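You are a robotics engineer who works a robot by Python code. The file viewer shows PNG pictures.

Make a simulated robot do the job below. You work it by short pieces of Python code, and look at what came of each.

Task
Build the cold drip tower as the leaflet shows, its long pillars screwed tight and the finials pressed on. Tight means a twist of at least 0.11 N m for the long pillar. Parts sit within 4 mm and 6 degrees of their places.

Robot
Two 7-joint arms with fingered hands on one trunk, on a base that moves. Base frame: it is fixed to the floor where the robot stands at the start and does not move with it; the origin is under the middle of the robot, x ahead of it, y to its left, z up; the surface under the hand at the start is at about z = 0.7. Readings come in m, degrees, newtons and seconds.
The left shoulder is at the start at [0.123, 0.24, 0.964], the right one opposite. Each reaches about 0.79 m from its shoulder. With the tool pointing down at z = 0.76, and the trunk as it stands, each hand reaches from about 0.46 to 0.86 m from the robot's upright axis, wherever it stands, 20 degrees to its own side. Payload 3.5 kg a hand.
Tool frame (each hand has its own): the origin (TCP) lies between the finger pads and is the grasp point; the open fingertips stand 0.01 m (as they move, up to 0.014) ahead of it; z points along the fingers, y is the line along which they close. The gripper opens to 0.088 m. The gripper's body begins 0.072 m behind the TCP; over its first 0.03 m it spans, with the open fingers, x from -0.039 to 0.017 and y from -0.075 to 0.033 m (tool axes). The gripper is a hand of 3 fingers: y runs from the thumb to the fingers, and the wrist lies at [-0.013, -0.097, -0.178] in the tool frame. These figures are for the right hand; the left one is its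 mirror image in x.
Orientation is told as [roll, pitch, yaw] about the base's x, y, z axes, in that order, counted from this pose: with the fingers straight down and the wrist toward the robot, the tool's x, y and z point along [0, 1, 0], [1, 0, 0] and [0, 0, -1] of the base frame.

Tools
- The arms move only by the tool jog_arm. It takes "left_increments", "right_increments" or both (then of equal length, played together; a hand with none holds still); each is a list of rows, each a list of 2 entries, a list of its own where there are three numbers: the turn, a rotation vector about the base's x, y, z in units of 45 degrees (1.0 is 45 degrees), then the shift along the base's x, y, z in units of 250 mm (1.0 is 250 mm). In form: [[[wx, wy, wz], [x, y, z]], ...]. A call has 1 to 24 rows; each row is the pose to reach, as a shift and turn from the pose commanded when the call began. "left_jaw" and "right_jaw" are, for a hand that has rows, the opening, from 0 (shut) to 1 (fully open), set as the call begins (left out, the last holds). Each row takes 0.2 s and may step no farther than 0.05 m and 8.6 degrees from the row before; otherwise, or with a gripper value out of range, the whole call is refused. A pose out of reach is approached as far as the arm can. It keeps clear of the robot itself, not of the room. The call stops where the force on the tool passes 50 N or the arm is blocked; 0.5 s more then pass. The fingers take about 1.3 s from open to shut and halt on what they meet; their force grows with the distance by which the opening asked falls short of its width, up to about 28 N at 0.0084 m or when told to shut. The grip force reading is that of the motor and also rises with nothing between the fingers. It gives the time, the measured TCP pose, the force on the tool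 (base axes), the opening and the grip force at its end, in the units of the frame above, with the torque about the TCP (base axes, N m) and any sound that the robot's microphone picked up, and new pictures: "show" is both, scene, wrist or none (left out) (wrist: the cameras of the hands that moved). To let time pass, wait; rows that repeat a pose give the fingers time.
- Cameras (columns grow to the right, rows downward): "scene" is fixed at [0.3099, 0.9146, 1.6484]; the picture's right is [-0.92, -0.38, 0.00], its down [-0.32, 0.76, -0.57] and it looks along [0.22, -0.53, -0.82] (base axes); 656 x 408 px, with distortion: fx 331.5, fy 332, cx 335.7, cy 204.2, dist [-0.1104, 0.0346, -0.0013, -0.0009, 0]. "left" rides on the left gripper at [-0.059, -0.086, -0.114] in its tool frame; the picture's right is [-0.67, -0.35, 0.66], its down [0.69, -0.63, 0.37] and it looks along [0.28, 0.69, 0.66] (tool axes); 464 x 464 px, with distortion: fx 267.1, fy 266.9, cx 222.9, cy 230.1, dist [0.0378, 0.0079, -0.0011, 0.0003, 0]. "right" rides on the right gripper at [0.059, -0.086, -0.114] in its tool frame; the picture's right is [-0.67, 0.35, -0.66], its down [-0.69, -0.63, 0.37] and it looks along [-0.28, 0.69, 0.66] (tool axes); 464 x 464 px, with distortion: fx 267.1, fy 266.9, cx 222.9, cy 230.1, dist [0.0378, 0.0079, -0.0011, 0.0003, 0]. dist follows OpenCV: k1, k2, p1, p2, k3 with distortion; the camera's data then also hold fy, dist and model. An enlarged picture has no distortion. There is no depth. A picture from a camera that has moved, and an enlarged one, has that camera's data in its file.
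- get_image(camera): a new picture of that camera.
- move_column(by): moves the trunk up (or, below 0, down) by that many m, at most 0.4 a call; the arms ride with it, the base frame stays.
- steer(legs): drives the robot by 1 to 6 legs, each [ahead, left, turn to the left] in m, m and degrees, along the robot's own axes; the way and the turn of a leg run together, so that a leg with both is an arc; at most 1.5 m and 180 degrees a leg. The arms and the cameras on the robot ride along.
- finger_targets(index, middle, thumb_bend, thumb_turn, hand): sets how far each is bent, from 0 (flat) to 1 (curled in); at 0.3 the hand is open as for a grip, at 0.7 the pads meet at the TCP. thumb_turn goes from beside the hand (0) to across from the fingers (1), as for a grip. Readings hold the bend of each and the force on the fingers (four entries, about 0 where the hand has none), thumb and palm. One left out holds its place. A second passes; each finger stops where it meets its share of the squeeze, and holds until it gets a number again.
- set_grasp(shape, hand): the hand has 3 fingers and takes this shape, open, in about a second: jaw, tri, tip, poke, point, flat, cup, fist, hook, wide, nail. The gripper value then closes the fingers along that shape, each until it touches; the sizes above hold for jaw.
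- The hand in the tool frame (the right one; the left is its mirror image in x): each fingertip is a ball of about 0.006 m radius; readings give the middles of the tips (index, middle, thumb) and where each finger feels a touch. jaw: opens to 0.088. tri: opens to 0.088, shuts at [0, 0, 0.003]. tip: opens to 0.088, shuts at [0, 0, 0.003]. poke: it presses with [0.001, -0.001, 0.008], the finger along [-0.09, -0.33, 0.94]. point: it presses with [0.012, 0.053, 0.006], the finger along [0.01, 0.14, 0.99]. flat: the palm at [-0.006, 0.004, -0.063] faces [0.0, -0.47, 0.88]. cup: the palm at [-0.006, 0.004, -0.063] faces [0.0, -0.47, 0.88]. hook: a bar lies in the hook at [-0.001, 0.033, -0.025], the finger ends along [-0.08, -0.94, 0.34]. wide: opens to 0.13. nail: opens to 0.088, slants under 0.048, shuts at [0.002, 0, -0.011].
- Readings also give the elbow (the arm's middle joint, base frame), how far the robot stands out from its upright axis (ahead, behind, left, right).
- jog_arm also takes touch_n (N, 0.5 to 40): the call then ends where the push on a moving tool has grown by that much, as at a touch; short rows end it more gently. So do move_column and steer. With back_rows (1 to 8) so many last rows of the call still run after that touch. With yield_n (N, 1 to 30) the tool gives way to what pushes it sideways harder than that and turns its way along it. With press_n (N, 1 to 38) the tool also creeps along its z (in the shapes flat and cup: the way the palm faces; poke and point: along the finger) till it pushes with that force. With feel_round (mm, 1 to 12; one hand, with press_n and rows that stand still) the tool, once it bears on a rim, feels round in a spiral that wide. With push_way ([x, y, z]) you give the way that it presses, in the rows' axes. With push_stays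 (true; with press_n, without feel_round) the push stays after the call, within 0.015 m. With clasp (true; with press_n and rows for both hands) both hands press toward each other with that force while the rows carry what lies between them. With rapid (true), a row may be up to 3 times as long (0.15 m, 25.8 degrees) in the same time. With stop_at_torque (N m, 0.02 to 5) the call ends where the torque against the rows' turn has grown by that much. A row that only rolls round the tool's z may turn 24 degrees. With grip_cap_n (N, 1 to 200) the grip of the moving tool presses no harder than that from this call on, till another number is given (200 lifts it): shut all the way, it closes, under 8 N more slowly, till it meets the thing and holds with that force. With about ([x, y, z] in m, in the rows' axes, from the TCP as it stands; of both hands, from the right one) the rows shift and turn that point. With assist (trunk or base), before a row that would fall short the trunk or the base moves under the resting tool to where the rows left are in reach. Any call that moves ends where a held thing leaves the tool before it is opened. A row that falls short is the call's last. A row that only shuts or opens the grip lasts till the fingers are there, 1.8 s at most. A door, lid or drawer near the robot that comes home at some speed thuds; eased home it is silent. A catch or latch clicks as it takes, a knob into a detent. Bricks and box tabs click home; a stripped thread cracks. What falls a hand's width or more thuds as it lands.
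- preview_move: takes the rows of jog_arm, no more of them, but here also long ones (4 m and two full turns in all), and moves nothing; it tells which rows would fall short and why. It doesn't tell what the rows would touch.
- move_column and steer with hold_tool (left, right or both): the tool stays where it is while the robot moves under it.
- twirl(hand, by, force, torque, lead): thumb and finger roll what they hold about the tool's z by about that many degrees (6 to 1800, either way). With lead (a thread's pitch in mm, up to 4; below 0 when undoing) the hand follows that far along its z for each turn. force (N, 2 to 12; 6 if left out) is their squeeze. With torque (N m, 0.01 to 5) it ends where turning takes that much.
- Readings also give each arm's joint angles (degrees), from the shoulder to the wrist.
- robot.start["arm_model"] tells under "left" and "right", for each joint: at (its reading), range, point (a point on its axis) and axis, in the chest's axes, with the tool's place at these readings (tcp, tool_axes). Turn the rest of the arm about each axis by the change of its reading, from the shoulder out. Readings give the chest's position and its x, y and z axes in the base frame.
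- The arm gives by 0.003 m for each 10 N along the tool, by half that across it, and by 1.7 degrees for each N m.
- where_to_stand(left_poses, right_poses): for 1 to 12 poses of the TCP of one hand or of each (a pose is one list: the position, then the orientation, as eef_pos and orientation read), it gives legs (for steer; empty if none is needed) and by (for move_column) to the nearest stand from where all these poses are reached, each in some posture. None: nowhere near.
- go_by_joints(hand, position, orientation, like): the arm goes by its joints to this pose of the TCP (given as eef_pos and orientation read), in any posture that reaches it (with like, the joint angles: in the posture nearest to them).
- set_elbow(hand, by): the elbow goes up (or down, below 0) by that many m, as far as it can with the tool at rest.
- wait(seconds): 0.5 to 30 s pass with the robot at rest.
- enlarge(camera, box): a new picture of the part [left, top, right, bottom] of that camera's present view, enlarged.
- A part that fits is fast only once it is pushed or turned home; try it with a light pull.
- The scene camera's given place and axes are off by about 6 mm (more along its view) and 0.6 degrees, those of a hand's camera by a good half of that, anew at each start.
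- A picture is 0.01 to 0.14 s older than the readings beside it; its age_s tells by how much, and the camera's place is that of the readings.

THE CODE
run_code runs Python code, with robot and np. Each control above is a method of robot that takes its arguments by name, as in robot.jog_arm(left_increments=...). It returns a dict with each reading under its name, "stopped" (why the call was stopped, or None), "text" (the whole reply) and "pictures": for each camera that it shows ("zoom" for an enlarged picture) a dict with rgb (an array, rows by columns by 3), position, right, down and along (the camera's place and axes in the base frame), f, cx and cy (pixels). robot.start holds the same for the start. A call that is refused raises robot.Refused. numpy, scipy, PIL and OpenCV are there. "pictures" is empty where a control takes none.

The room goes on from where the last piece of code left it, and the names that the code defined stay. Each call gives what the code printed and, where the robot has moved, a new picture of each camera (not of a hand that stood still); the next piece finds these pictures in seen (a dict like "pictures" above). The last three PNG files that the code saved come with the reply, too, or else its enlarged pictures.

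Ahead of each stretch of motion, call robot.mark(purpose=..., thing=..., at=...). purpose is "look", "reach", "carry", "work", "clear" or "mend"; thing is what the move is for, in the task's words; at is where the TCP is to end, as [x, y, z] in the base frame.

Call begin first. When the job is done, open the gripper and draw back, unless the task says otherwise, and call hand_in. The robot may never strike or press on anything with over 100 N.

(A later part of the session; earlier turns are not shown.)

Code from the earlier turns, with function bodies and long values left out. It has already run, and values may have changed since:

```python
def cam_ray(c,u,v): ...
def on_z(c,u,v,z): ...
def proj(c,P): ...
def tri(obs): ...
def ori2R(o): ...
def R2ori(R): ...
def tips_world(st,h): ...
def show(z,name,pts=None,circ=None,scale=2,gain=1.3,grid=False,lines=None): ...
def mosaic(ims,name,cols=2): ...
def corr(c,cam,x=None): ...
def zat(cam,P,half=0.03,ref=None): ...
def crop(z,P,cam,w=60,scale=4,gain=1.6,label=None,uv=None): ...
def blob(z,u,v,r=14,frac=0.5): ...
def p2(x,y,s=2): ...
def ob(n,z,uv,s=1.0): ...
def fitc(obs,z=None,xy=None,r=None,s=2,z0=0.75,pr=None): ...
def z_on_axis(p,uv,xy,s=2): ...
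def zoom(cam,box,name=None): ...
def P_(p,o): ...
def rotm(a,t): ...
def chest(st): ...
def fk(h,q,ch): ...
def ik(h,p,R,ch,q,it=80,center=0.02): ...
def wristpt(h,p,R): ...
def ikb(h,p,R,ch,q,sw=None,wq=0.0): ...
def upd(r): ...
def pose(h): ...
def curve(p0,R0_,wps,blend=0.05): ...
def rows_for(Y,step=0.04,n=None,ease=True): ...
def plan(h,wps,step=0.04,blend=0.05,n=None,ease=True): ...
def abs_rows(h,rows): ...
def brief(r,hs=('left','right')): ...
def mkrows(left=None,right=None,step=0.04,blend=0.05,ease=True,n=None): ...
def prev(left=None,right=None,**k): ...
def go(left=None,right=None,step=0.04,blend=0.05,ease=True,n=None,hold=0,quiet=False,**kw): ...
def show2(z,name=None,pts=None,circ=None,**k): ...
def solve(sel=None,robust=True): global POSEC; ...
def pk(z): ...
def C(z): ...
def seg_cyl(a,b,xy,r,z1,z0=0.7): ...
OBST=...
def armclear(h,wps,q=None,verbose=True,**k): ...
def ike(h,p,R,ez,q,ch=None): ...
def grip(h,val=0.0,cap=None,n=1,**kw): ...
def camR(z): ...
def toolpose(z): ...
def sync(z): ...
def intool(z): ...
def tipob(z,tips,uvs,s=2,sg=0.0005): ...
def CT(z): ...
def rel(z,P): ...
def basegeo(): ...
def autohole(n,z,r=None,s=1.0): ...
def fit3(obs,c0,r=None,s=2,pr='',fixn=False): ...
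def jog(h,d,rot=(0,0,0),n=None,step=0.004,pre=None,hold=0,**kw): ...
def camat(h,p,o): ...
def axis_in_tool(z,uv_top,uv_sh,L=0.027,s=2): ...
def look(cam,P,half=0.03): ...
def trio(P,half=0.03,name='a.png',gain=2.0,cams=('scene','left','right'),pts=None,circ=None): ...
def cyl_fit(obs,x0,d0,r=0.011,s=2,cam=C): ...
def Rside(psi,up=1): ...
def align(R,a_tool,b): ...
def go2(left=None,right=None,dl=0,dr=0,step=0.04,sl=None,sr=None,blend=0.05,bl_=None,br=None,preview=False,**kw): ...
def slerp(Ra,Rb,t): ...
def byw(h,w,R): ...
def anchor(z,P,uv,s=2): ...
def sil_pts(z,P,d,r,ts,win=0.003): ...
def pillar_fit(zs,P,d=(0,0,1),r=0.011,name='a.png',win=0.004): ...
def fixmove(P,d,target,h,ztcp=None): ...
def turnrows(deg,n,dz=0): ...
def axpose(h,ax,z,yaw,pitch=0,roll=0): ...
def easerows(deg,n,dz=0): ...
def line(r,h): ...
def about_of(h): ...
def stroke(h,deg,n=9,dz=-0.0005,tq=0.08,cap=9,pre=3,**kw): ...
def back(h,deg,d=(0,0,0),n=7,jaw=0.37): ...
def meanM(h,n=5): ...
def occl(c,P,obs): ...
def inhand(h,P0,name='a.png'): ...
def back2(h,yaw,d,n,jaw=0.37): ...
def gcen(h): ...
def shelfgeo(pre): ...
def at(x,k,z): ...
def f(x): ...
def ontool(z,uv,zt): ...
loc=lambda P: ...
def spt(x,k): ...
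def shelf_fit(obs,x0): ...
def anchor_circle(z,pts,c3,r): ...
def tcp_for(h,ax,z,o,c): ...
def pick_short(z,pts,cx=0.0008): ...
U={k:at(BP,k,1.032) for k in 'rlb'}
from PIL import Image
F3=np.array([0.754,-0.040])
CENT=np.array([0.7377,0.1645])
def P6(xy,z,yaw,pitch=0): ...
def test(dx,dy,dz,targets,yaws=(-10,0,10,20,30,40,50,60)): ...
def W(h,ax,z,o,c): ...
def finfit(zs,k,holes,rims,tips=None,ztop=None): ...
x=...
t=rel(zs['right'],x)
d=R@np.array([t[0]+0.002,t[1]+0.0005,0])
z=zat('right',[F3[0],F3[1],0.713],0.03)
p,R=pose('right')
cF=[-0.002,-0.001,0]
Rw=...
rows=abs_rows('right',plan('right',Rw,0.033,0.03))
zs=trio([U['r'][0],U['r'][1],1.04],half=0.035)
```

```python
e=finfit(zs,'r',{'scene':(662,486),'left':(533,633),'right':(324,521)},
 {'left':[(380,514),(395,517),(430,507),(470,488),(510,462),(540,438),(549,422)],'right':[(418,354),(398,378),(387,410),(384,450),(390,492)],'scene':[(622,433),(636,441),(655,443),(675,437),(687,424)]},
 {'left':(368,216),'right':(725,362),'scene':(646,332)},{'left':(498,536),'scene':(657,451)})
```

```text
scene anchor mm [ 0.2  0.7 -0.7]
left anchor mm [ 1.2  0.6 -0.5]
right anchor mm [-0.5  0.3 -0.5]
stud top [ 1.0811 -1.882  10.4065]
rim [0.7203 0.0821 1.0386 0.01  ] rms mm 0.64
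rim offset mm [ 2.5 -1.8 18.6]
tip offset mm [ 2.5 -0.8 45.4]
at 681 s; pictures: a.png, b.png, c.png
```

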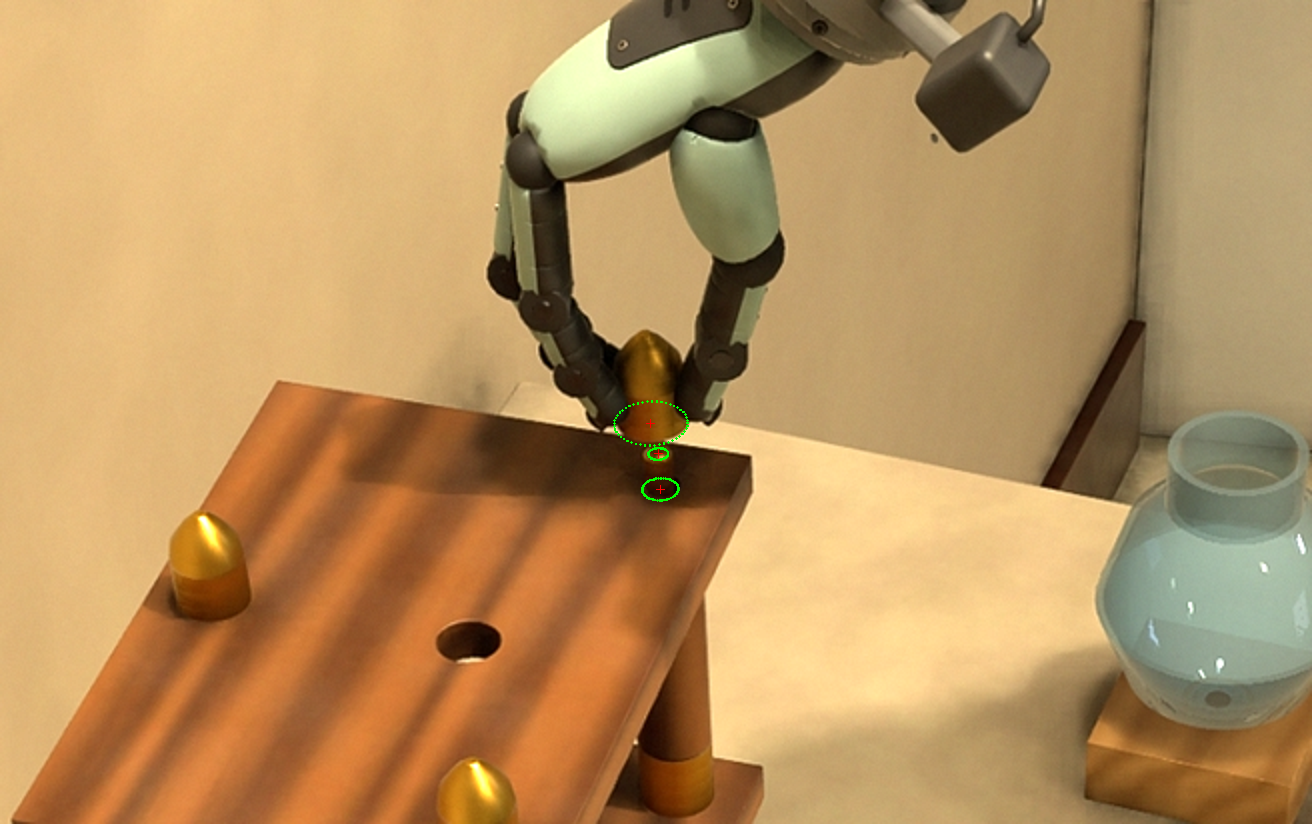

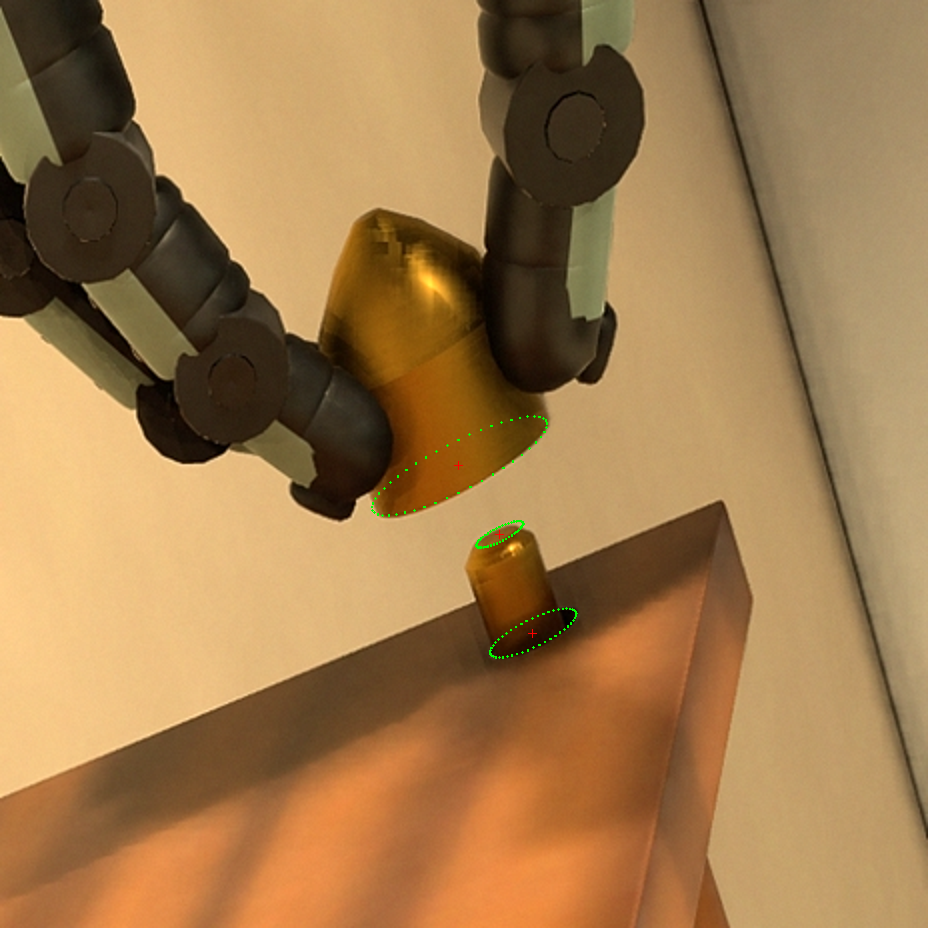

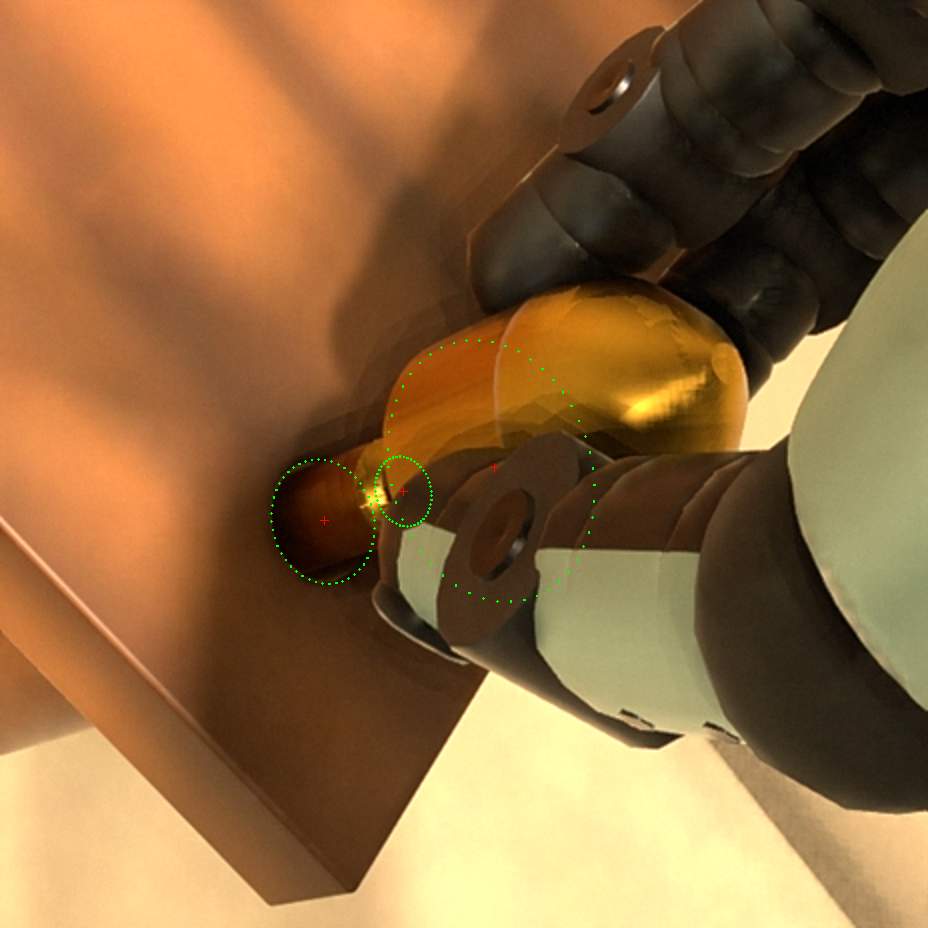

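```python
r=jog('right',[-0.0018,0.0014,-0.0215],step=0.002,pre=0.25,touch_n=3,hold=2)
zs=trio([U['r'][0],U['r'][1],1.035],half=0.035,cams=('left',))
```

```text
t 683.5 stopped: stopped in row 12 (right hand): the force on the tool changed by as much as was asked; the commanded pose now lies on the row's line, as far along as the tool got
  right [0.7178, 0.0857, 1.0344] [0.0, -0.2, 14.4] F [0.3, 0.6, 0.9] M [0.01, -0.04, 0.01] open 0.0109 gf 10.1
     q [136.6, 45.9, -99.2, 82.7, -104.3, 70.9, -145.8] elb [0.454, -0.1833, 1.2215] ff [7.2, 4.2, 0.0, 0.1, 10.5, 0.0]
  > right joints allow a turn about the tool's z of: [80.0, -20.0]
  > heard: snap
  > stopped in row 12 (right hand): the force on the tool changed by as much as was asked; the commanded pose now lies on the row's line, as far along as the tool got
at 684 s; pictures: scene, right, a.png
```

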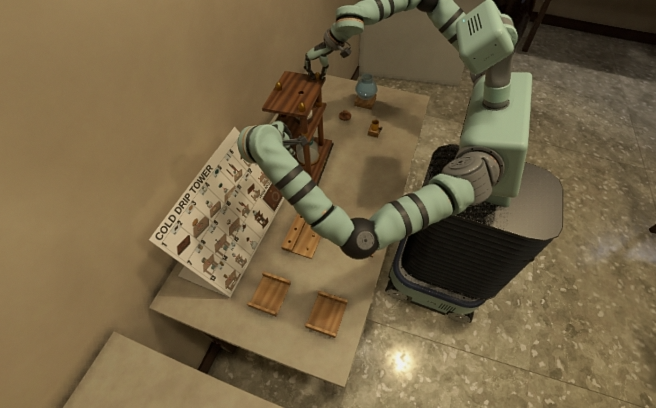

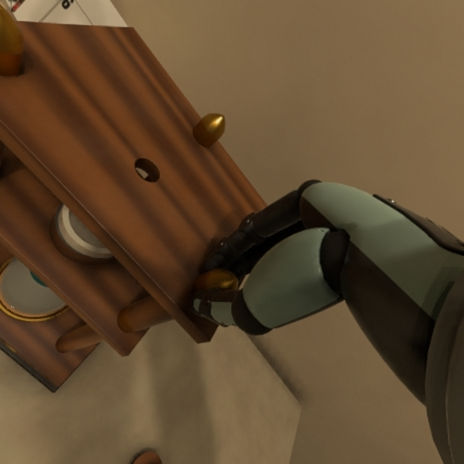

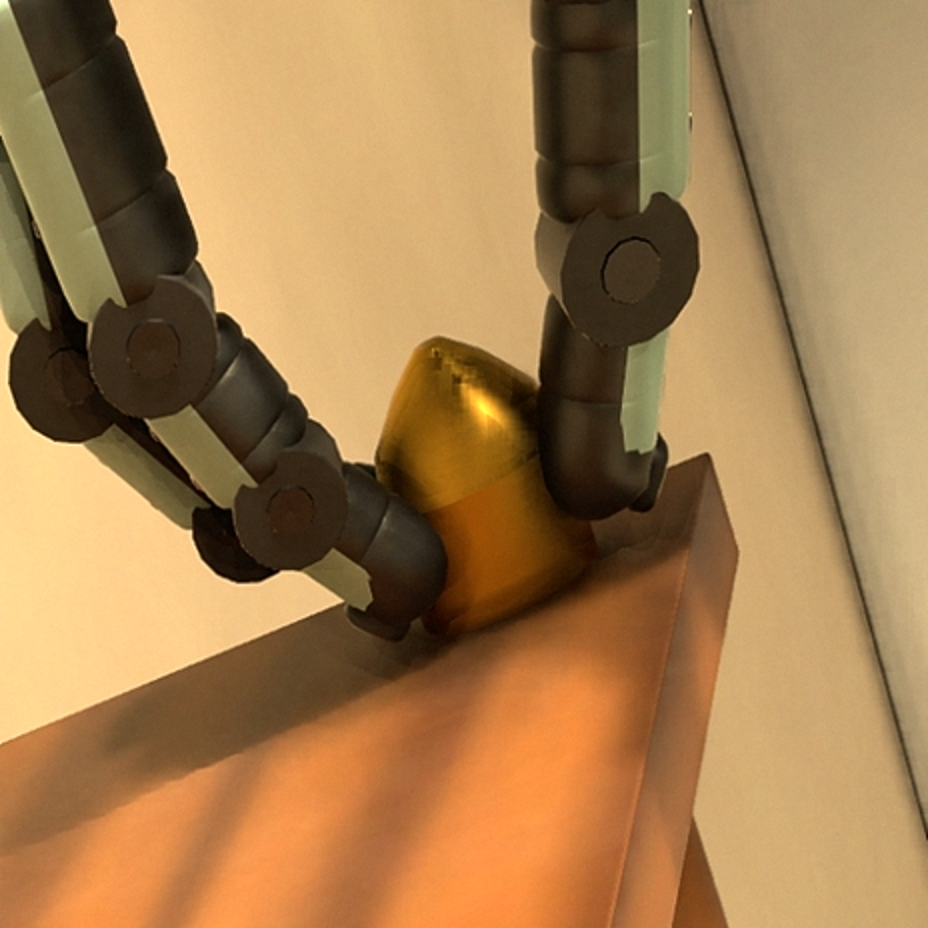

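```python
robot.mark(purpose='work',thing='finial',at=[0.7178,0.0857,1.033])
r=jog('right',[0,0,0],n=3,press_n=6)
r=jog('right',[0,0,0.0045],n=3,hold=2);print(r['right_mean force'])
z=zat('left',[U['r'][0],U['r'][1],1.035],0.035);show2(z,'a.png',gain=2.0)
zv=zat('scene',[0.5554,-0.0828,0.74],0.03);show2(zv,'b.png',gain=2.0)
zl=robot.enlarge(camera='scene',box=[190,170,300,300])['pictures']['zoom'];Image.fromarray(zl['rgb']).resize((zl['rgb'].shape[1]*2,zl['rgb'].shape[0]*2),Image.LANCZOS).save('c.png')
```

```text
t 684.3 stopped: None
  right [0.7156, 0.0867, 1.0325] [-0.1, -0.3, 14.4] F [0.6, 0.5, 6.0] M [0.0, -0.05, 0.02] open 0.0109 gf 10.0
     q [136.5, 45.9, -99.2, 82.9, -104.5, 70.7, -145.5] elb [0.454, -0.1833, 1.2215] ff [7.5, 4.5, 0.0, 0.0, 10.4, 0.0]
  > right joints allow a turn about the tool's z of: [80.0, -20.0]
t 685.4 stopped: None
  right [0.7155, 0.088, 1.0358] [-0.1, -0.2, 14.4] F [-0.9, -0.3, -1.3] M [-0.02, -0.05, 0.02] open 0.0099 gf 10.0
     q [136.8, 46.0, -99.2, 82.9, -104.3, 71.1, -145.7] elb [0.4505, -0.1861, 1.2224] ff [5.7, 3.7, 0.1, 0.0, 9.4, 0.0]
  > right joints allow a turn about the tool's z of: [80.0, -20.0]
[0.08, -0.04, -1.63]
at 685 s; pictures: scene, a.png, b.png, c.png
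```

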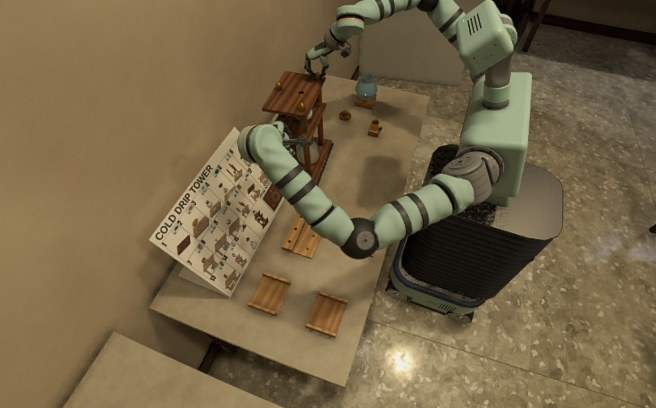

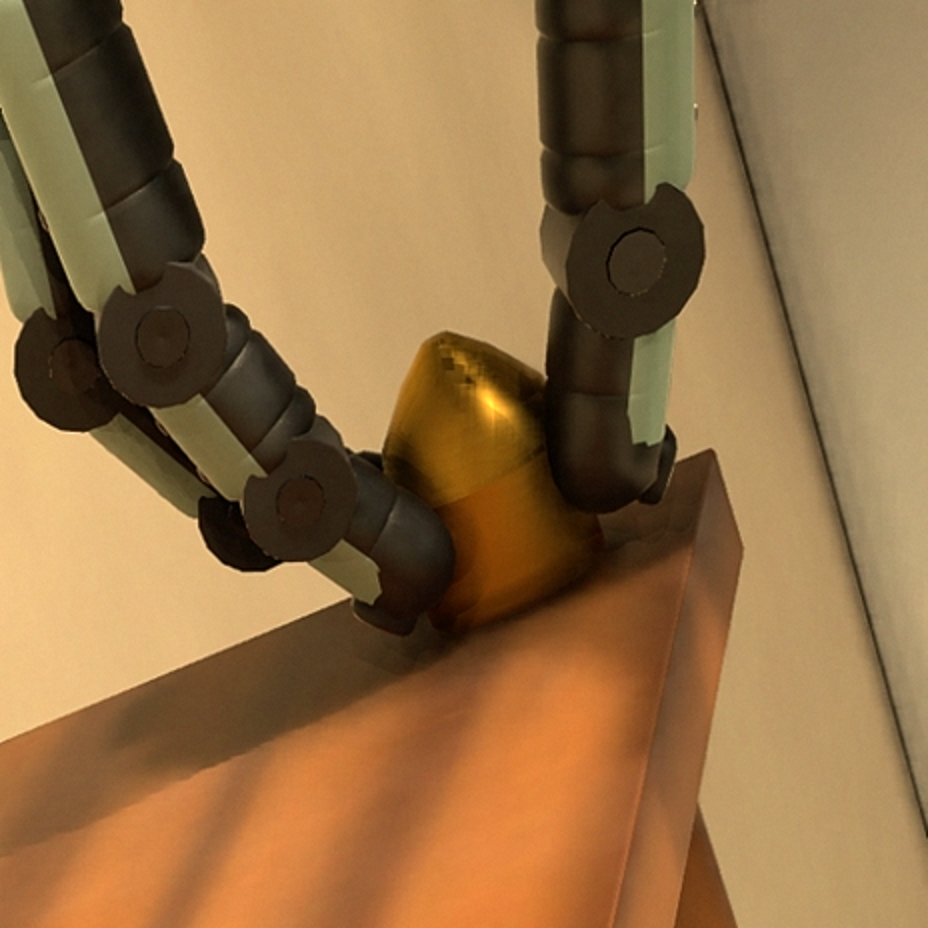

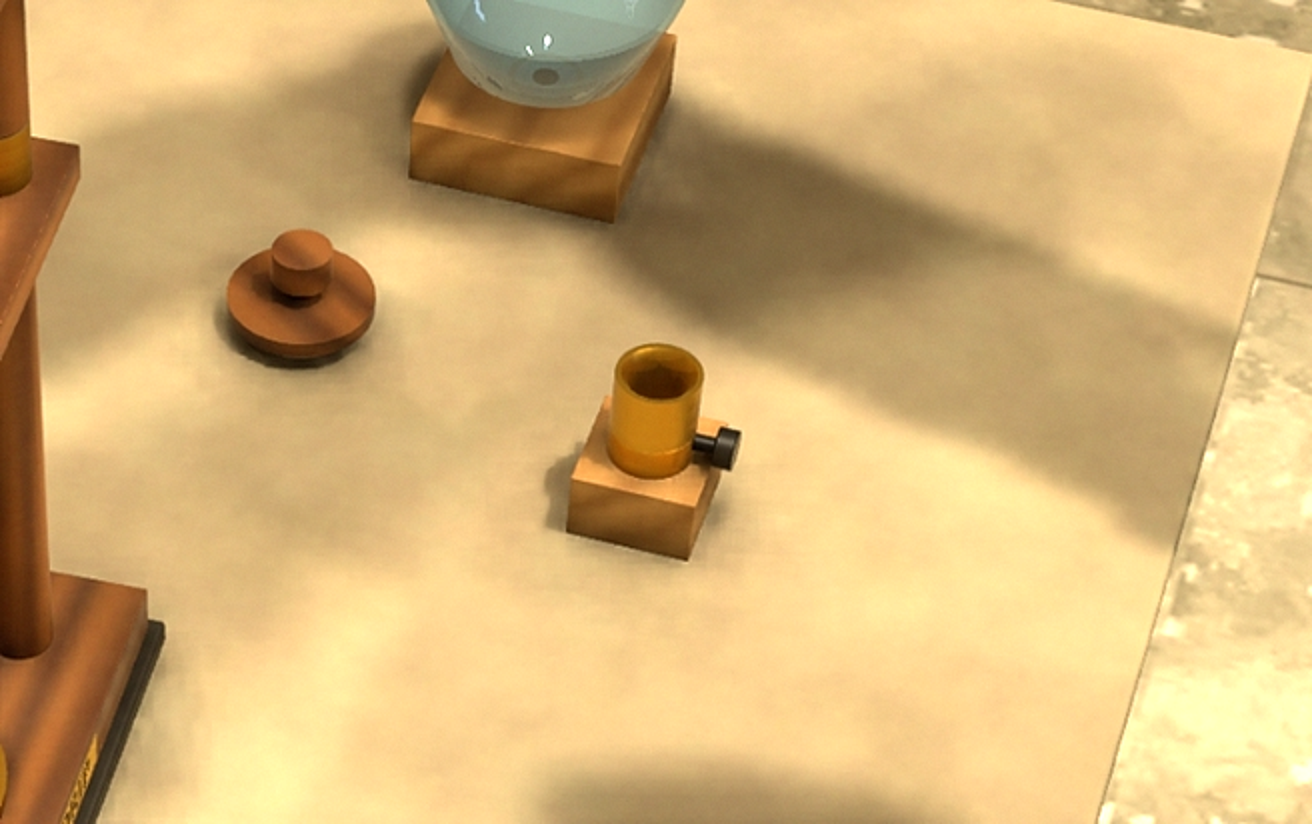

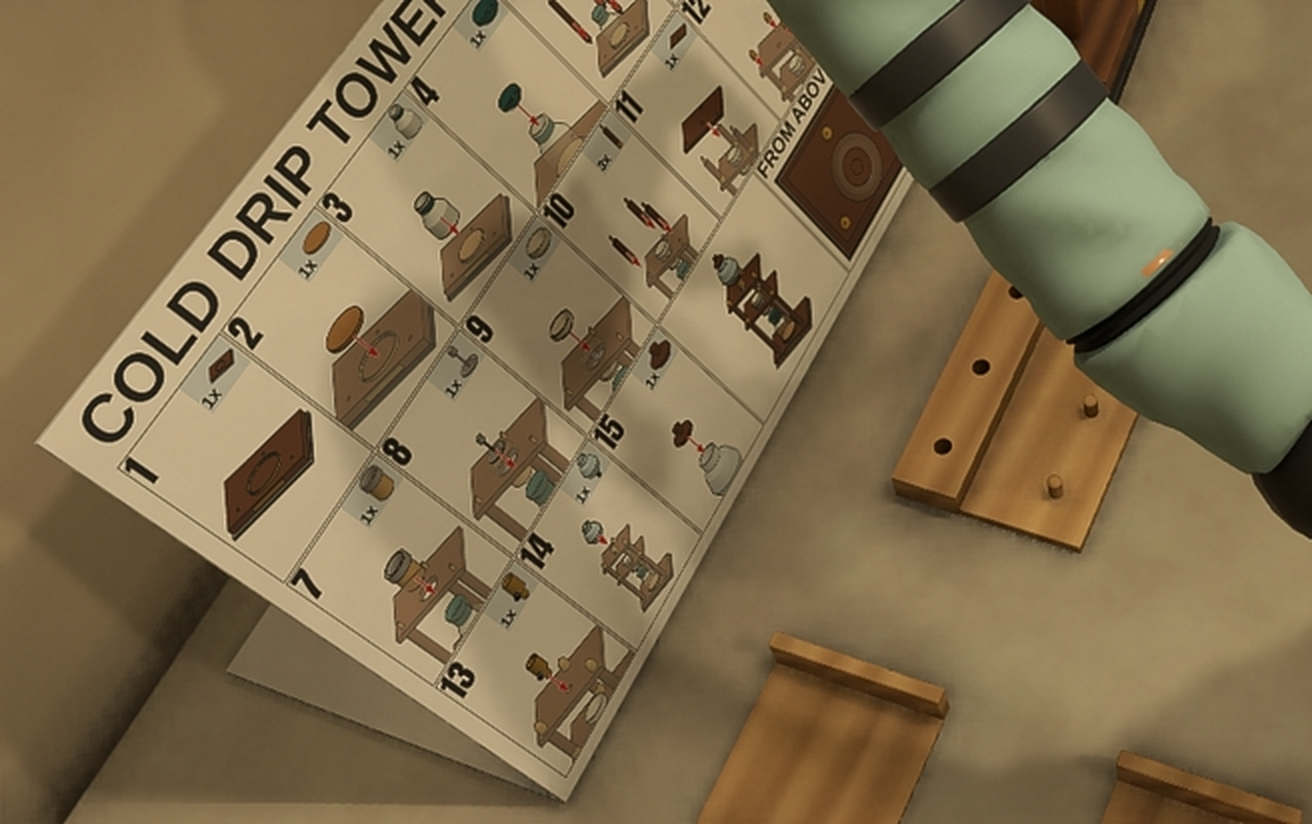

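```python
def zoomrot(cam,box,name,ang,s=2):
    z=robot.enlarge(camera=cam,box=box)['pictures']['zoom'];a=z['rgb'].astype(float);a=np.clip(a*235/np.percentile(a,97),0,255).astype(np.uint8)
    im=Image.fromarray(a);im=im.resize((im.width*s,im.height*s),Image.LANCZOS).rotate(ang,Image.BICUBIC,expand=False);im.save(name)
zoomrot('scene',[203,262,257,296],'a.png',-55)
zoomrot('scene',[232,212,286,246],'b.png',-45)
z=robot.get_image(camera='left')['pictures']['left'];Image.fromarray(z['rgb']).resize((928,928),Image.LANCZOS).save('c.png')
```

```text
at 685 s; pictures: a.png, b.png, c.png
```

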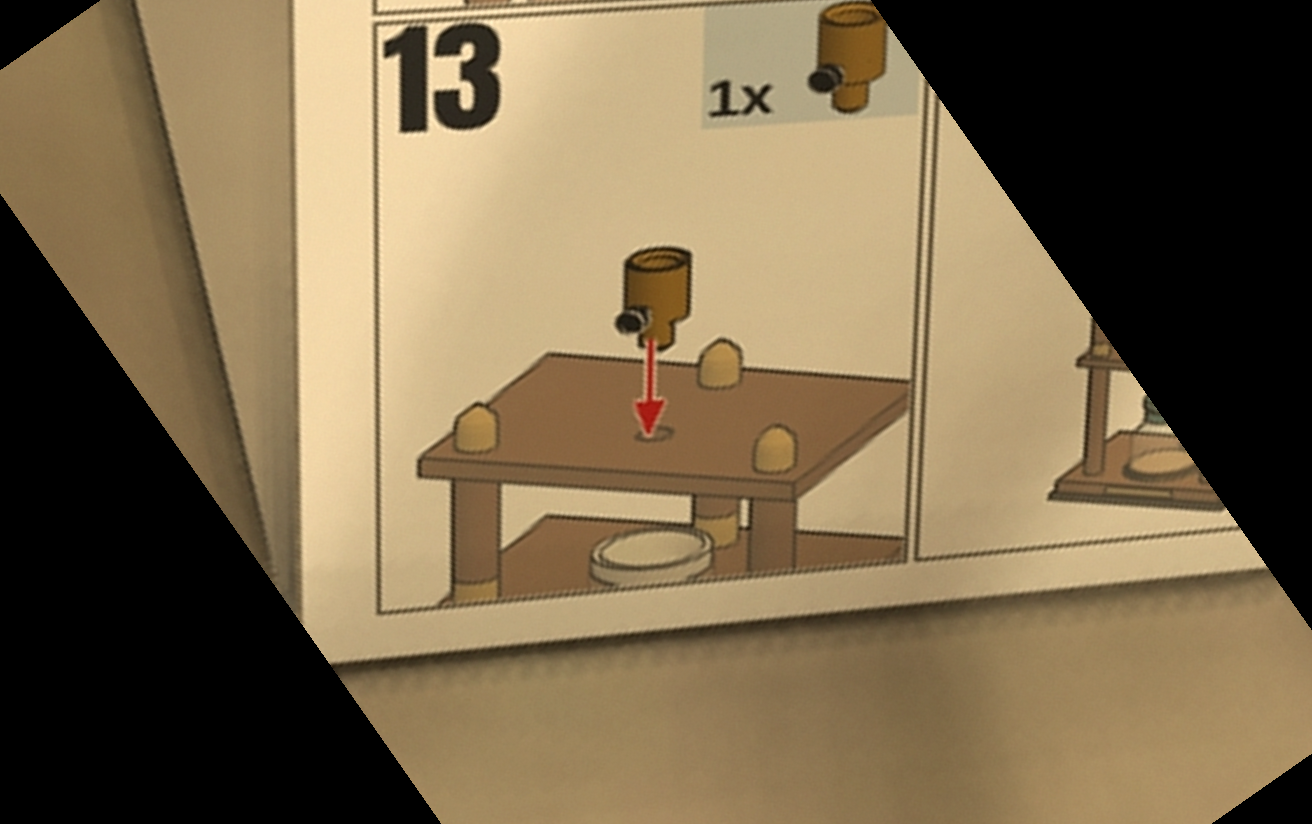

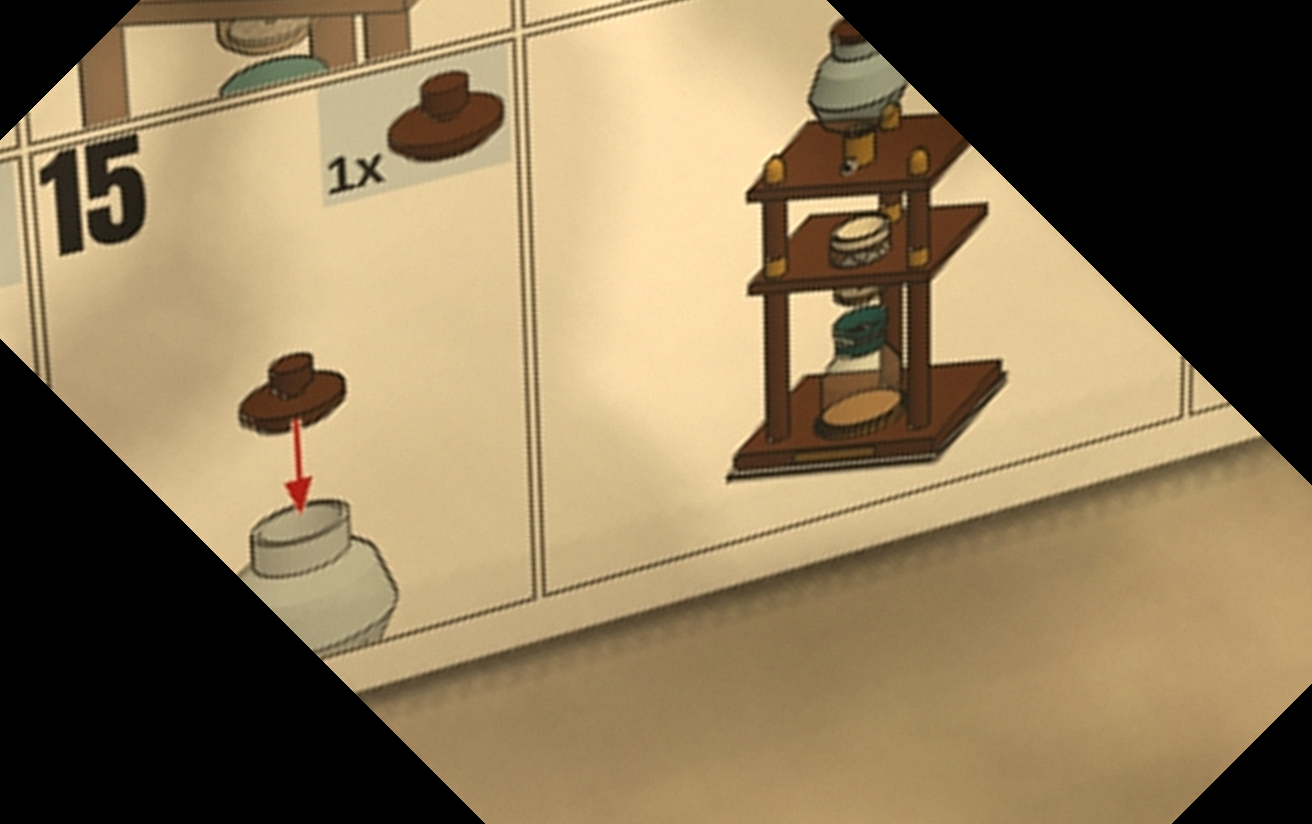

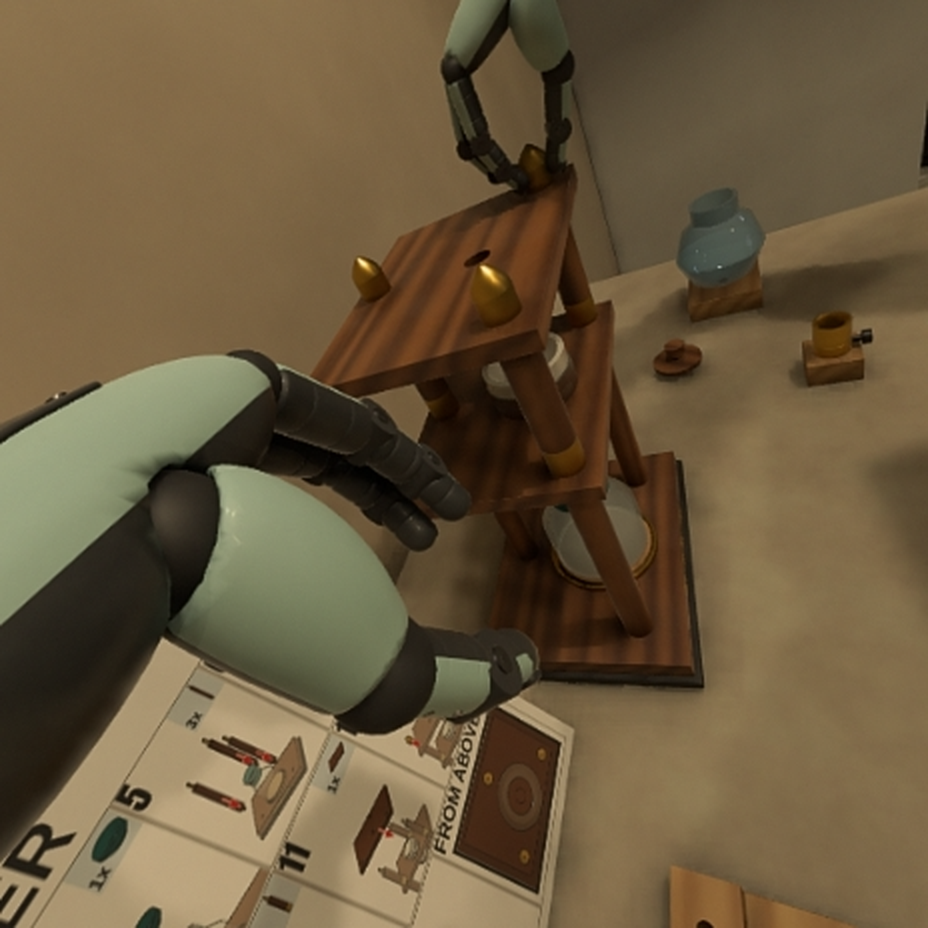

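```python
V=np.array([0.5554,-0.0828]);p,R=pose('right')
def pv(h,wps,**k):
    r=robot.preview_move(**{h+'_increments':plan(h,wps,**k)});return r['text'].split('\n')[0][:230]
for yaw in (14,20,25,30,35):
    for pit in (0,-10):
        a=pv('right',[([p[0],p[1],1.078],[0,0,14]),([0.64,0.0,1.05],[0,pit/2,(14+yaw)/2]),([V[0],V[1],0.85],[0,pit,yaw]),([V[0],V[1],0.75],[0,pit,yaw])],step=0.04)
        b=pv('right',[([p[0],p[1],1.095],[0,pit/2,yaw]),([CENT[0],CENT[1],1.085],[0,pit,yaw+3]),([CENT[0],CENT[1],1.045],[0,pit,yaw+3])],step=0.02)
        print(yaw,pit,'| pick:',a,'\n      | place:',b)
```

```text
14 0 | pick: right hand would fall short: row 13, 14 (row 13: joint 5 at its end (1 is at the shoulder); short by 0.005 m and 0.0 degrees; another posture of the arm reaches the last pose; with assist the robot looks for a place from which the 
      | place: every row is in reach
14 -10 | pick: right hand would fall short: row 11, 12, 13, 14 (row 11: joint 4, 5 at its end (1 is at the shoulder); short by 0.025 m and 0.0 degrees; another posture of the arm reaches the last pose; with assist the robot looks for a place fro 
      | place: every row is in reach
20 0 | pick: every row is in reach 
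      | place: every row is in reach
20 -10 | pick: right hand would fall short: row 12, 13, 14 (row 12: joint 5 at its end (1 is at the shoulder); short by 0.033 m and 0.0 degrees; another posture of the arm reaches the last pose; with assist the robot looks for a place from which 
      | place: every row is in reach
25 0 | pick: every row is in reach 
      | place: every row is in reach
25 -10 | pick: right hand would fall short: row 13, 14 (row 13: joint 5 at its end (1 is at the shoulder); short by 0.027 m and 0.0 degrees; another posture of the arm reaches the last pose; with assist the robot looks for a place from which the 
      | place: every row is in reach
30 0 | pick: every row is in reach 
      | place: right hand would fall short: row 6, 7, 8, 9, 10, 11, 12 (row 6: joint 7 at its end (1 is at the shoulder); short by 0.008 m and 1.0 degrees; another posture of the arm reaches the last pose; with assist the robot looks for a place
30 -10 | pick: every row is in reach 
      | place: every row is in reach
35 0 | pick: every row is in reach 
      | place: right hand would fall short: row 6, 7, 8, 9, 10, 11, 12, 13 (row 6: joint 7 at its end (1 is at the shoulder); short by 0.004 m and 2.0 degrees; another posture of the arm reaches the last pose; with assist the robot looks for a p
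35 -10 | pick: every row is in reach 
      | place: every row is in reach
at 685 s; pictures: scene
```

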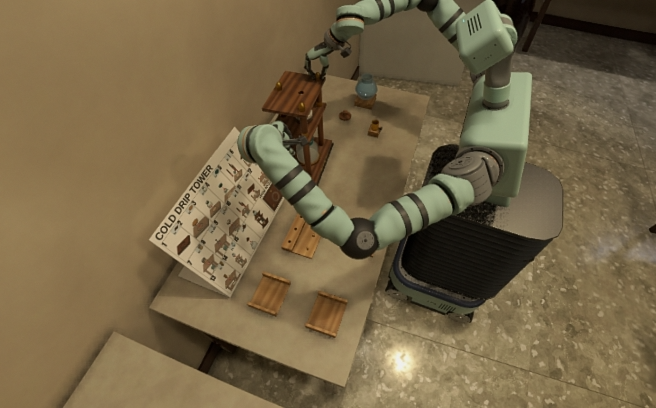

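```python
OBST['fin_r']=(U['r'][:2],0.011,1.047)
robot.mark(purpose='clear',thing='finial',at=[0.7155,0.088,1.078])
r=jog('right',[0,0,-0.002],n=2,right_jaw=0.047/0.088)
p,R=pose('right');cV=[-0.002,-0.0005,0]
Rw=[([p[0],p[1],1.08],[0,0,14]),([0.62,0.0,1.06],[0,0,20]),W('right',V,0.88,[0,0,24],cV),W('right',V,0.787,[0,0,24],cV)]
armclear('right',Rw);r=go2(right=Rw,sr=0.04,br=0.028,preview=True)
rows=abs_rows('right',plan('right',Rw,0.04,0.028));print(np.array([a for a,b in rows]).round(3))
if 'every row' in r['text']:
    robot.mark(purpose='reach',thing='valve',at=[V[0],V[1],0.754])
    r=go2(right=Rw,sr=0.04,br=0.028)
    zs=trio([V[0],V[1],0.745],half=0.045,circ=[([V[0],V[1],0.76],0.015)])
```

```text
t 687.4 stopped: None
  right [0.7165, 0.0874, 1.0337] [-0.1, -0.2, 14.4] F [-0.4, -0.3, -0.7] M [0.03, -0.01, -0.03] open 0.0489 gf 0.1
     q [136.5, 45.9, -99.2, 82.9, -104.4, 70.9, -145.5] elb [0.4553, -0.1854, 1.225] ff [0.1, 0.1, 0.0, 0.0, 0.0, 0.0]
  > right joints allow a turn about the tool's z of: [80.0, -20.0]
right end q [ 106.   80. -109.  135. -157.   52. -113.] elbow [ 0.39  -0.365  1.111] err 0.0 close: {}
14 every row is in reach
right fingertips at the last pose, as now bent (base frame): [[0.579, -0.065, 0.782], [0.586, -0.078, 0.783], [0.527, -0.094, 0.783]]
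[[ 0.716  0.087  1.054]
 [ 0.701  0.073  1.077]
 [ 0.674  0.049  1.071]
 [ 0.647  0.025  1.066]
 [ 0.622  0.001  1.054]
 [ 0.607 -0.016  1.025]
 [ 0.596 -0.03   0.993]
 [ 0.584 -0.044  0.961]
 [ 0.573 -0.059  0.93 ]
 [ 0.562 -0.073  0.898]
 [ 0.555 -0.08   0.862]
 [ 0.555 -0.081  0.826]
 [ 0.555 -0.081  0.8  ]
 [ 0.555 -0.081  0.787]]
t 690.8 stopped: None
  right [0.5553, -0.0821, 0.7865] [0.2, 0.3, 23.8] F [0.1, 0.4, 0.0] M [-0.03, 0.02, 0.01] open 0.0492 gf 0.0
     q [109.0, 81.3, -111.5, 136.7, -156.2, 52.5, -112.8] elb [0.3864, -0.3667, 1.1105] ff [0.0, 0.0, 0.1, 0.0, 0.0, 0.1]
  > right joints allow a turn about the tool's z of: [350.0, -30.0]
at 691 s; pictures: scene, right, a.png, b.png, c.png
```

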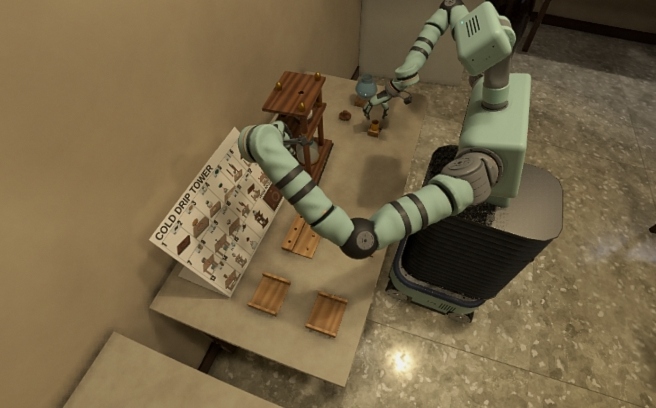

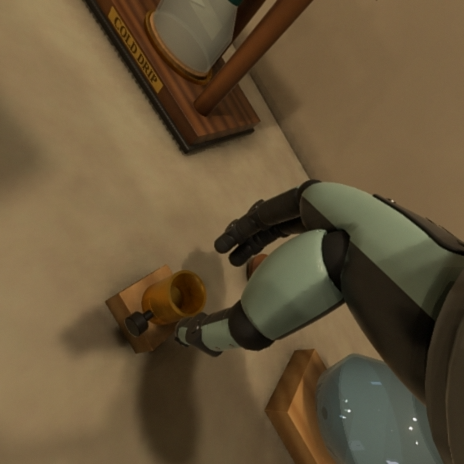

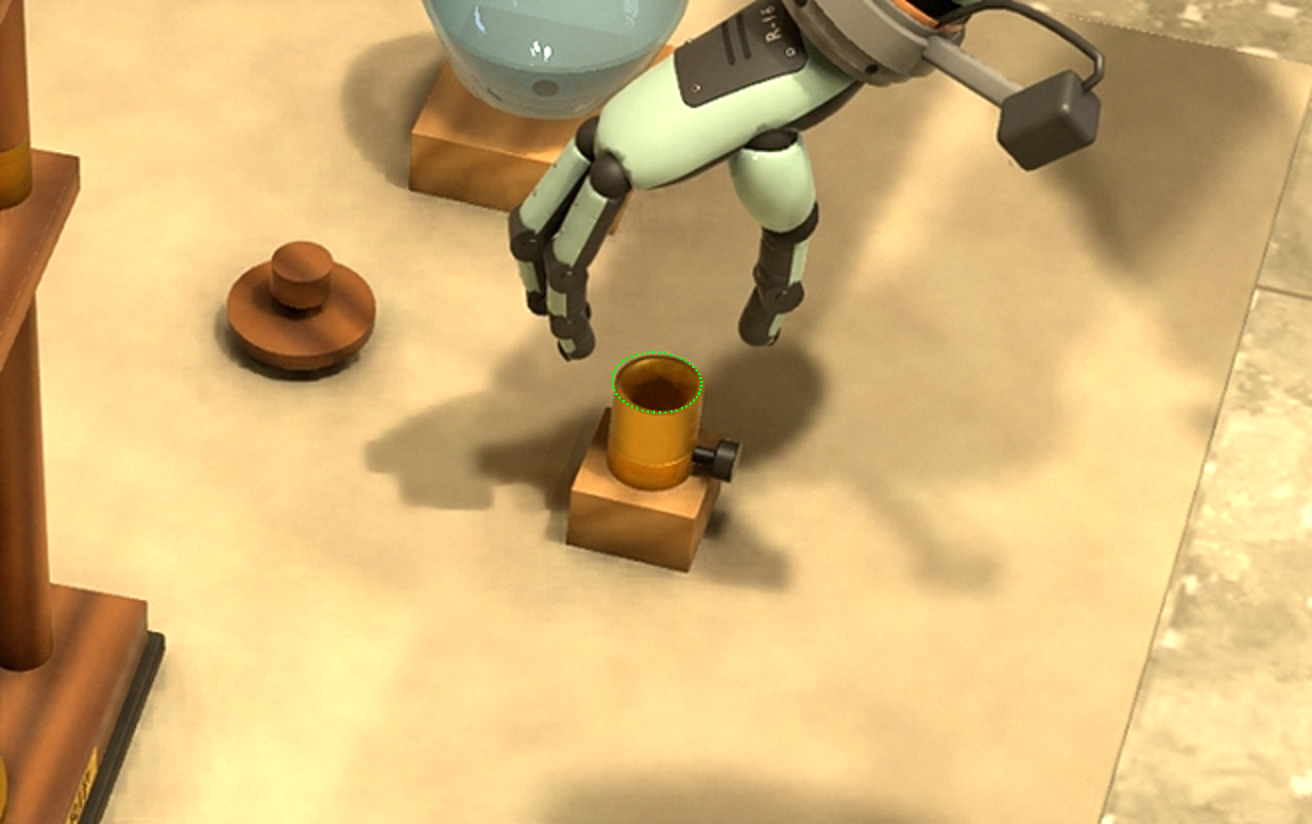

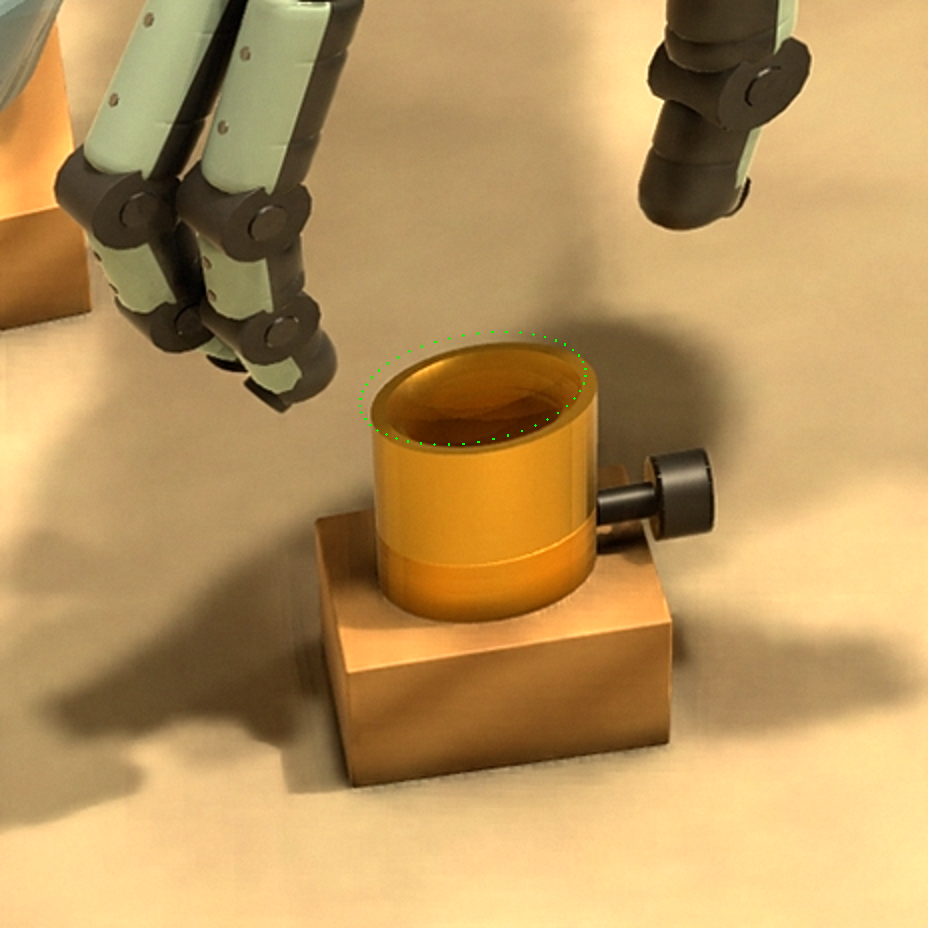

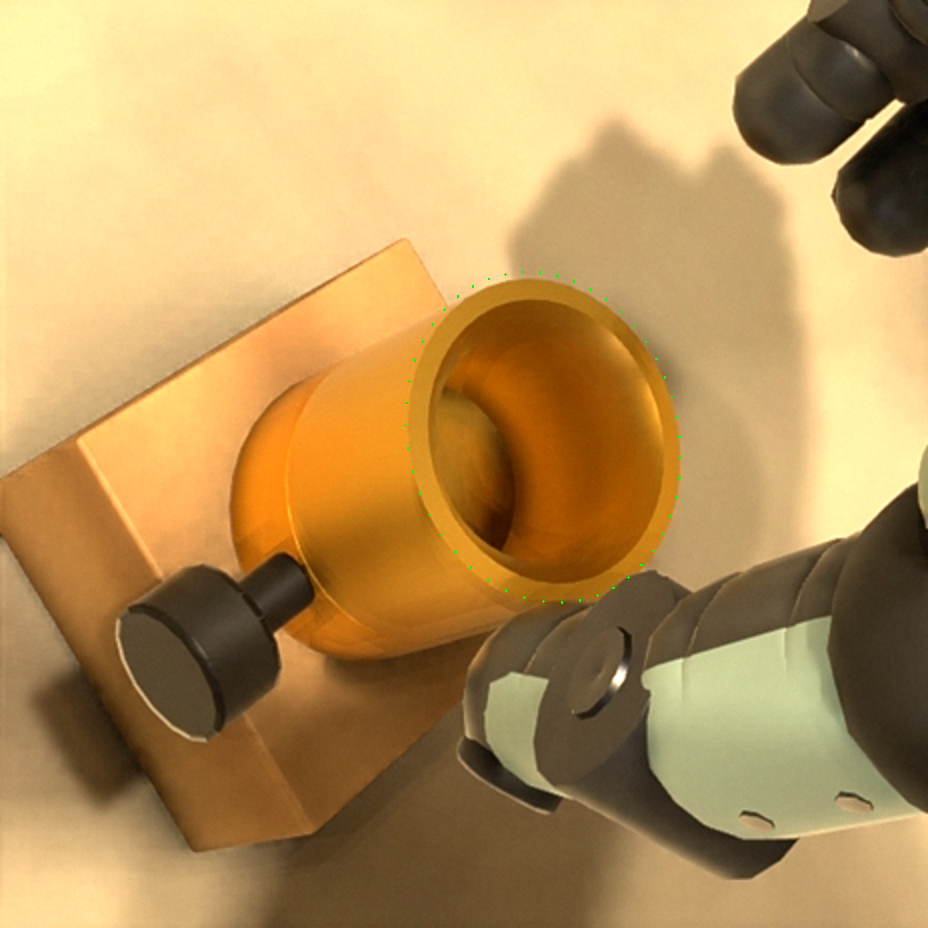

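```python
rimR=[(530,279),(460,305),(415,380),(411,450),(440,540),(500,592),(560,603),(640,572),(679,480),(660,370),(600,298)]
x=fitc([(zs['right'],rimR)],z=0.760,pr='rim z=.76')
xb=fitc([(zs['right'],[(290,390),(245,445),(231,510),(300,640),(360,660)])],z=0.726,r=x[3],pr='bottom')
anchor_circle(zs['left'],[(372,418),(400,373),(450,351),(520,342),(575,355),(597,382),(575,420),(520,445),(450,453),(395,444)],x[:3],x[3])
k=tri([(C(zs['right']),*p2(167,672)),(C(zs['left']),*p2(712,490))]);print('knob face',k, k[0]-x[:3])
d=k[0]-x[:3];print('knob yaw',np.degrees(np.arctan2(-d[1],-d[0])))
for zz in (0.733,0.734,0.735,0.736,0.737):
    kk=on_z(C(zs['right']),*p2(167,672),zz);d=kk-x[:3];print(zz,d,np.degrees(np.arctan2(-d[1],-d[0])))
b=[on_z(C(zs['right']),*p2(*q),0.726) for q in [(76,438),(405,238),(310,832)]];print(b,np.degrees(np.arctan2(*(b[1]-b[0])[[1,0]])),np.degrees(np.arctan2(*(b[0]-b[2])[[1,0]]))-90)
t=rel(zs['right'],x);print(t)
```

```text
rim z=.76 [ 0.5553 -0.0833  0.76    0.0149] rms mm 0.18
bottom [ 0.5555 -0.0834  0.726   0.0149] rms mm 0.09
left anchored [ 1.3 -1.3  1.7]
knob face (array([ 0.5255, -0.0845,  0.7342]), [0.0005043774679103517, 0.0005043774679102426]) [-0.0298 -0.0012 -0.0258]
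knob yaw 2.3671822132027156
0.733 [-0.0287 -0.0016 -0.027 ] 3.2344919878914533
0.734 [-0.0292 -0.0015 -0.026 ] 2.931621795738813
0.735 [-0.0296 -0.0014 -0.025 ] 2.6376495182809436
0.736 [-0.03   -0.0012 -0.024 ] 2.3522035366785956
0.737 [-0.0305 -0.0011 -0.023 ] 2.074931784518408
[array([ 0.5323, -0.0627,  0.726 ]), array([ 0.5753, -0.0605,  0.726 ]), array([ 0.5345, -0.1059,  0.726 ])] 2.966758327570783 2.9159648087607337
[ 0.0003 -0.0002  0.026 ]
at 691 s; pictures: none, as the robot has not moved
```

```python
p,R=pose('right');d=R@np.array([t[0]+0.0012,t[1]+0.0008,0])
rows=[[[0,0,0],[d[0]/.25,d[1]/.25,-0.032*i/4/.25]] for i in range(1,5)];print(robot.preview_move(right_increments=rows)['text'][:200])
r=jog('right',[d[0],d[1],-0.032],step=0.008,pre=0.3)
r=grip('right',0.0,cap=12);c=gcen('right')
zs=trio([V[0],V[1],0.745],half=0.04,cams=('left','right'))
```

```text
every row is in reach
right fingertips at the last pose, as now bent (base frame): [[0.579, -0.064, 0.75], [0.586, -0.076, 0.751], [0.527, -0.093, 0.751]]
t 692.1 stopped: None
  right [0.5555, -0.0799, 0.7556] [0.2, 0.3, 23.8] F [0.5, -1.1, -0.3] M [0.0, -0.01, -0.02] open 0.0492 gf 0.1
     q [102.8, 78.0, -110.8, 134.5, -163.7, 52.7, -108.8] elb [0.3979, -0.3632, 1.0912] ff [0.0, 0.0, 0.0, 0.1, 0.0, 0.0]
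  > right joints allow a turn about the tool's z of: [0.0, -40.0]
t 693.6 stopped: None
  right [0.5553, -0.0799, 0.7558] [0.2, 0.3, 23.8] F [-0.1, -0.2, 1.0] M [0.02, 0.0, -0.01] open 0.0199 gf 10.3
     q [102.8, 78.0, -110.8, 134.5, -163.7, 52.7, -108.8] elb [0.3994, -0.3657, 1.0932] ff [5.8, 1.9, 0.1, 0.1, 7.4, 0.0]
  > right joints allow a turn about the tool's z of: [0.0, -40.0]
   tips [[0.0054, 0.014, 0.0041], [-0.0097, 0.0154, 0.0028], [0.0004, -0.0209, 0.0027]]
grip centre mm [-3.7 -2.5] thumb x 0.4 r 18.9
at 694 s; pictures: scene, right, a.png, b.png
```

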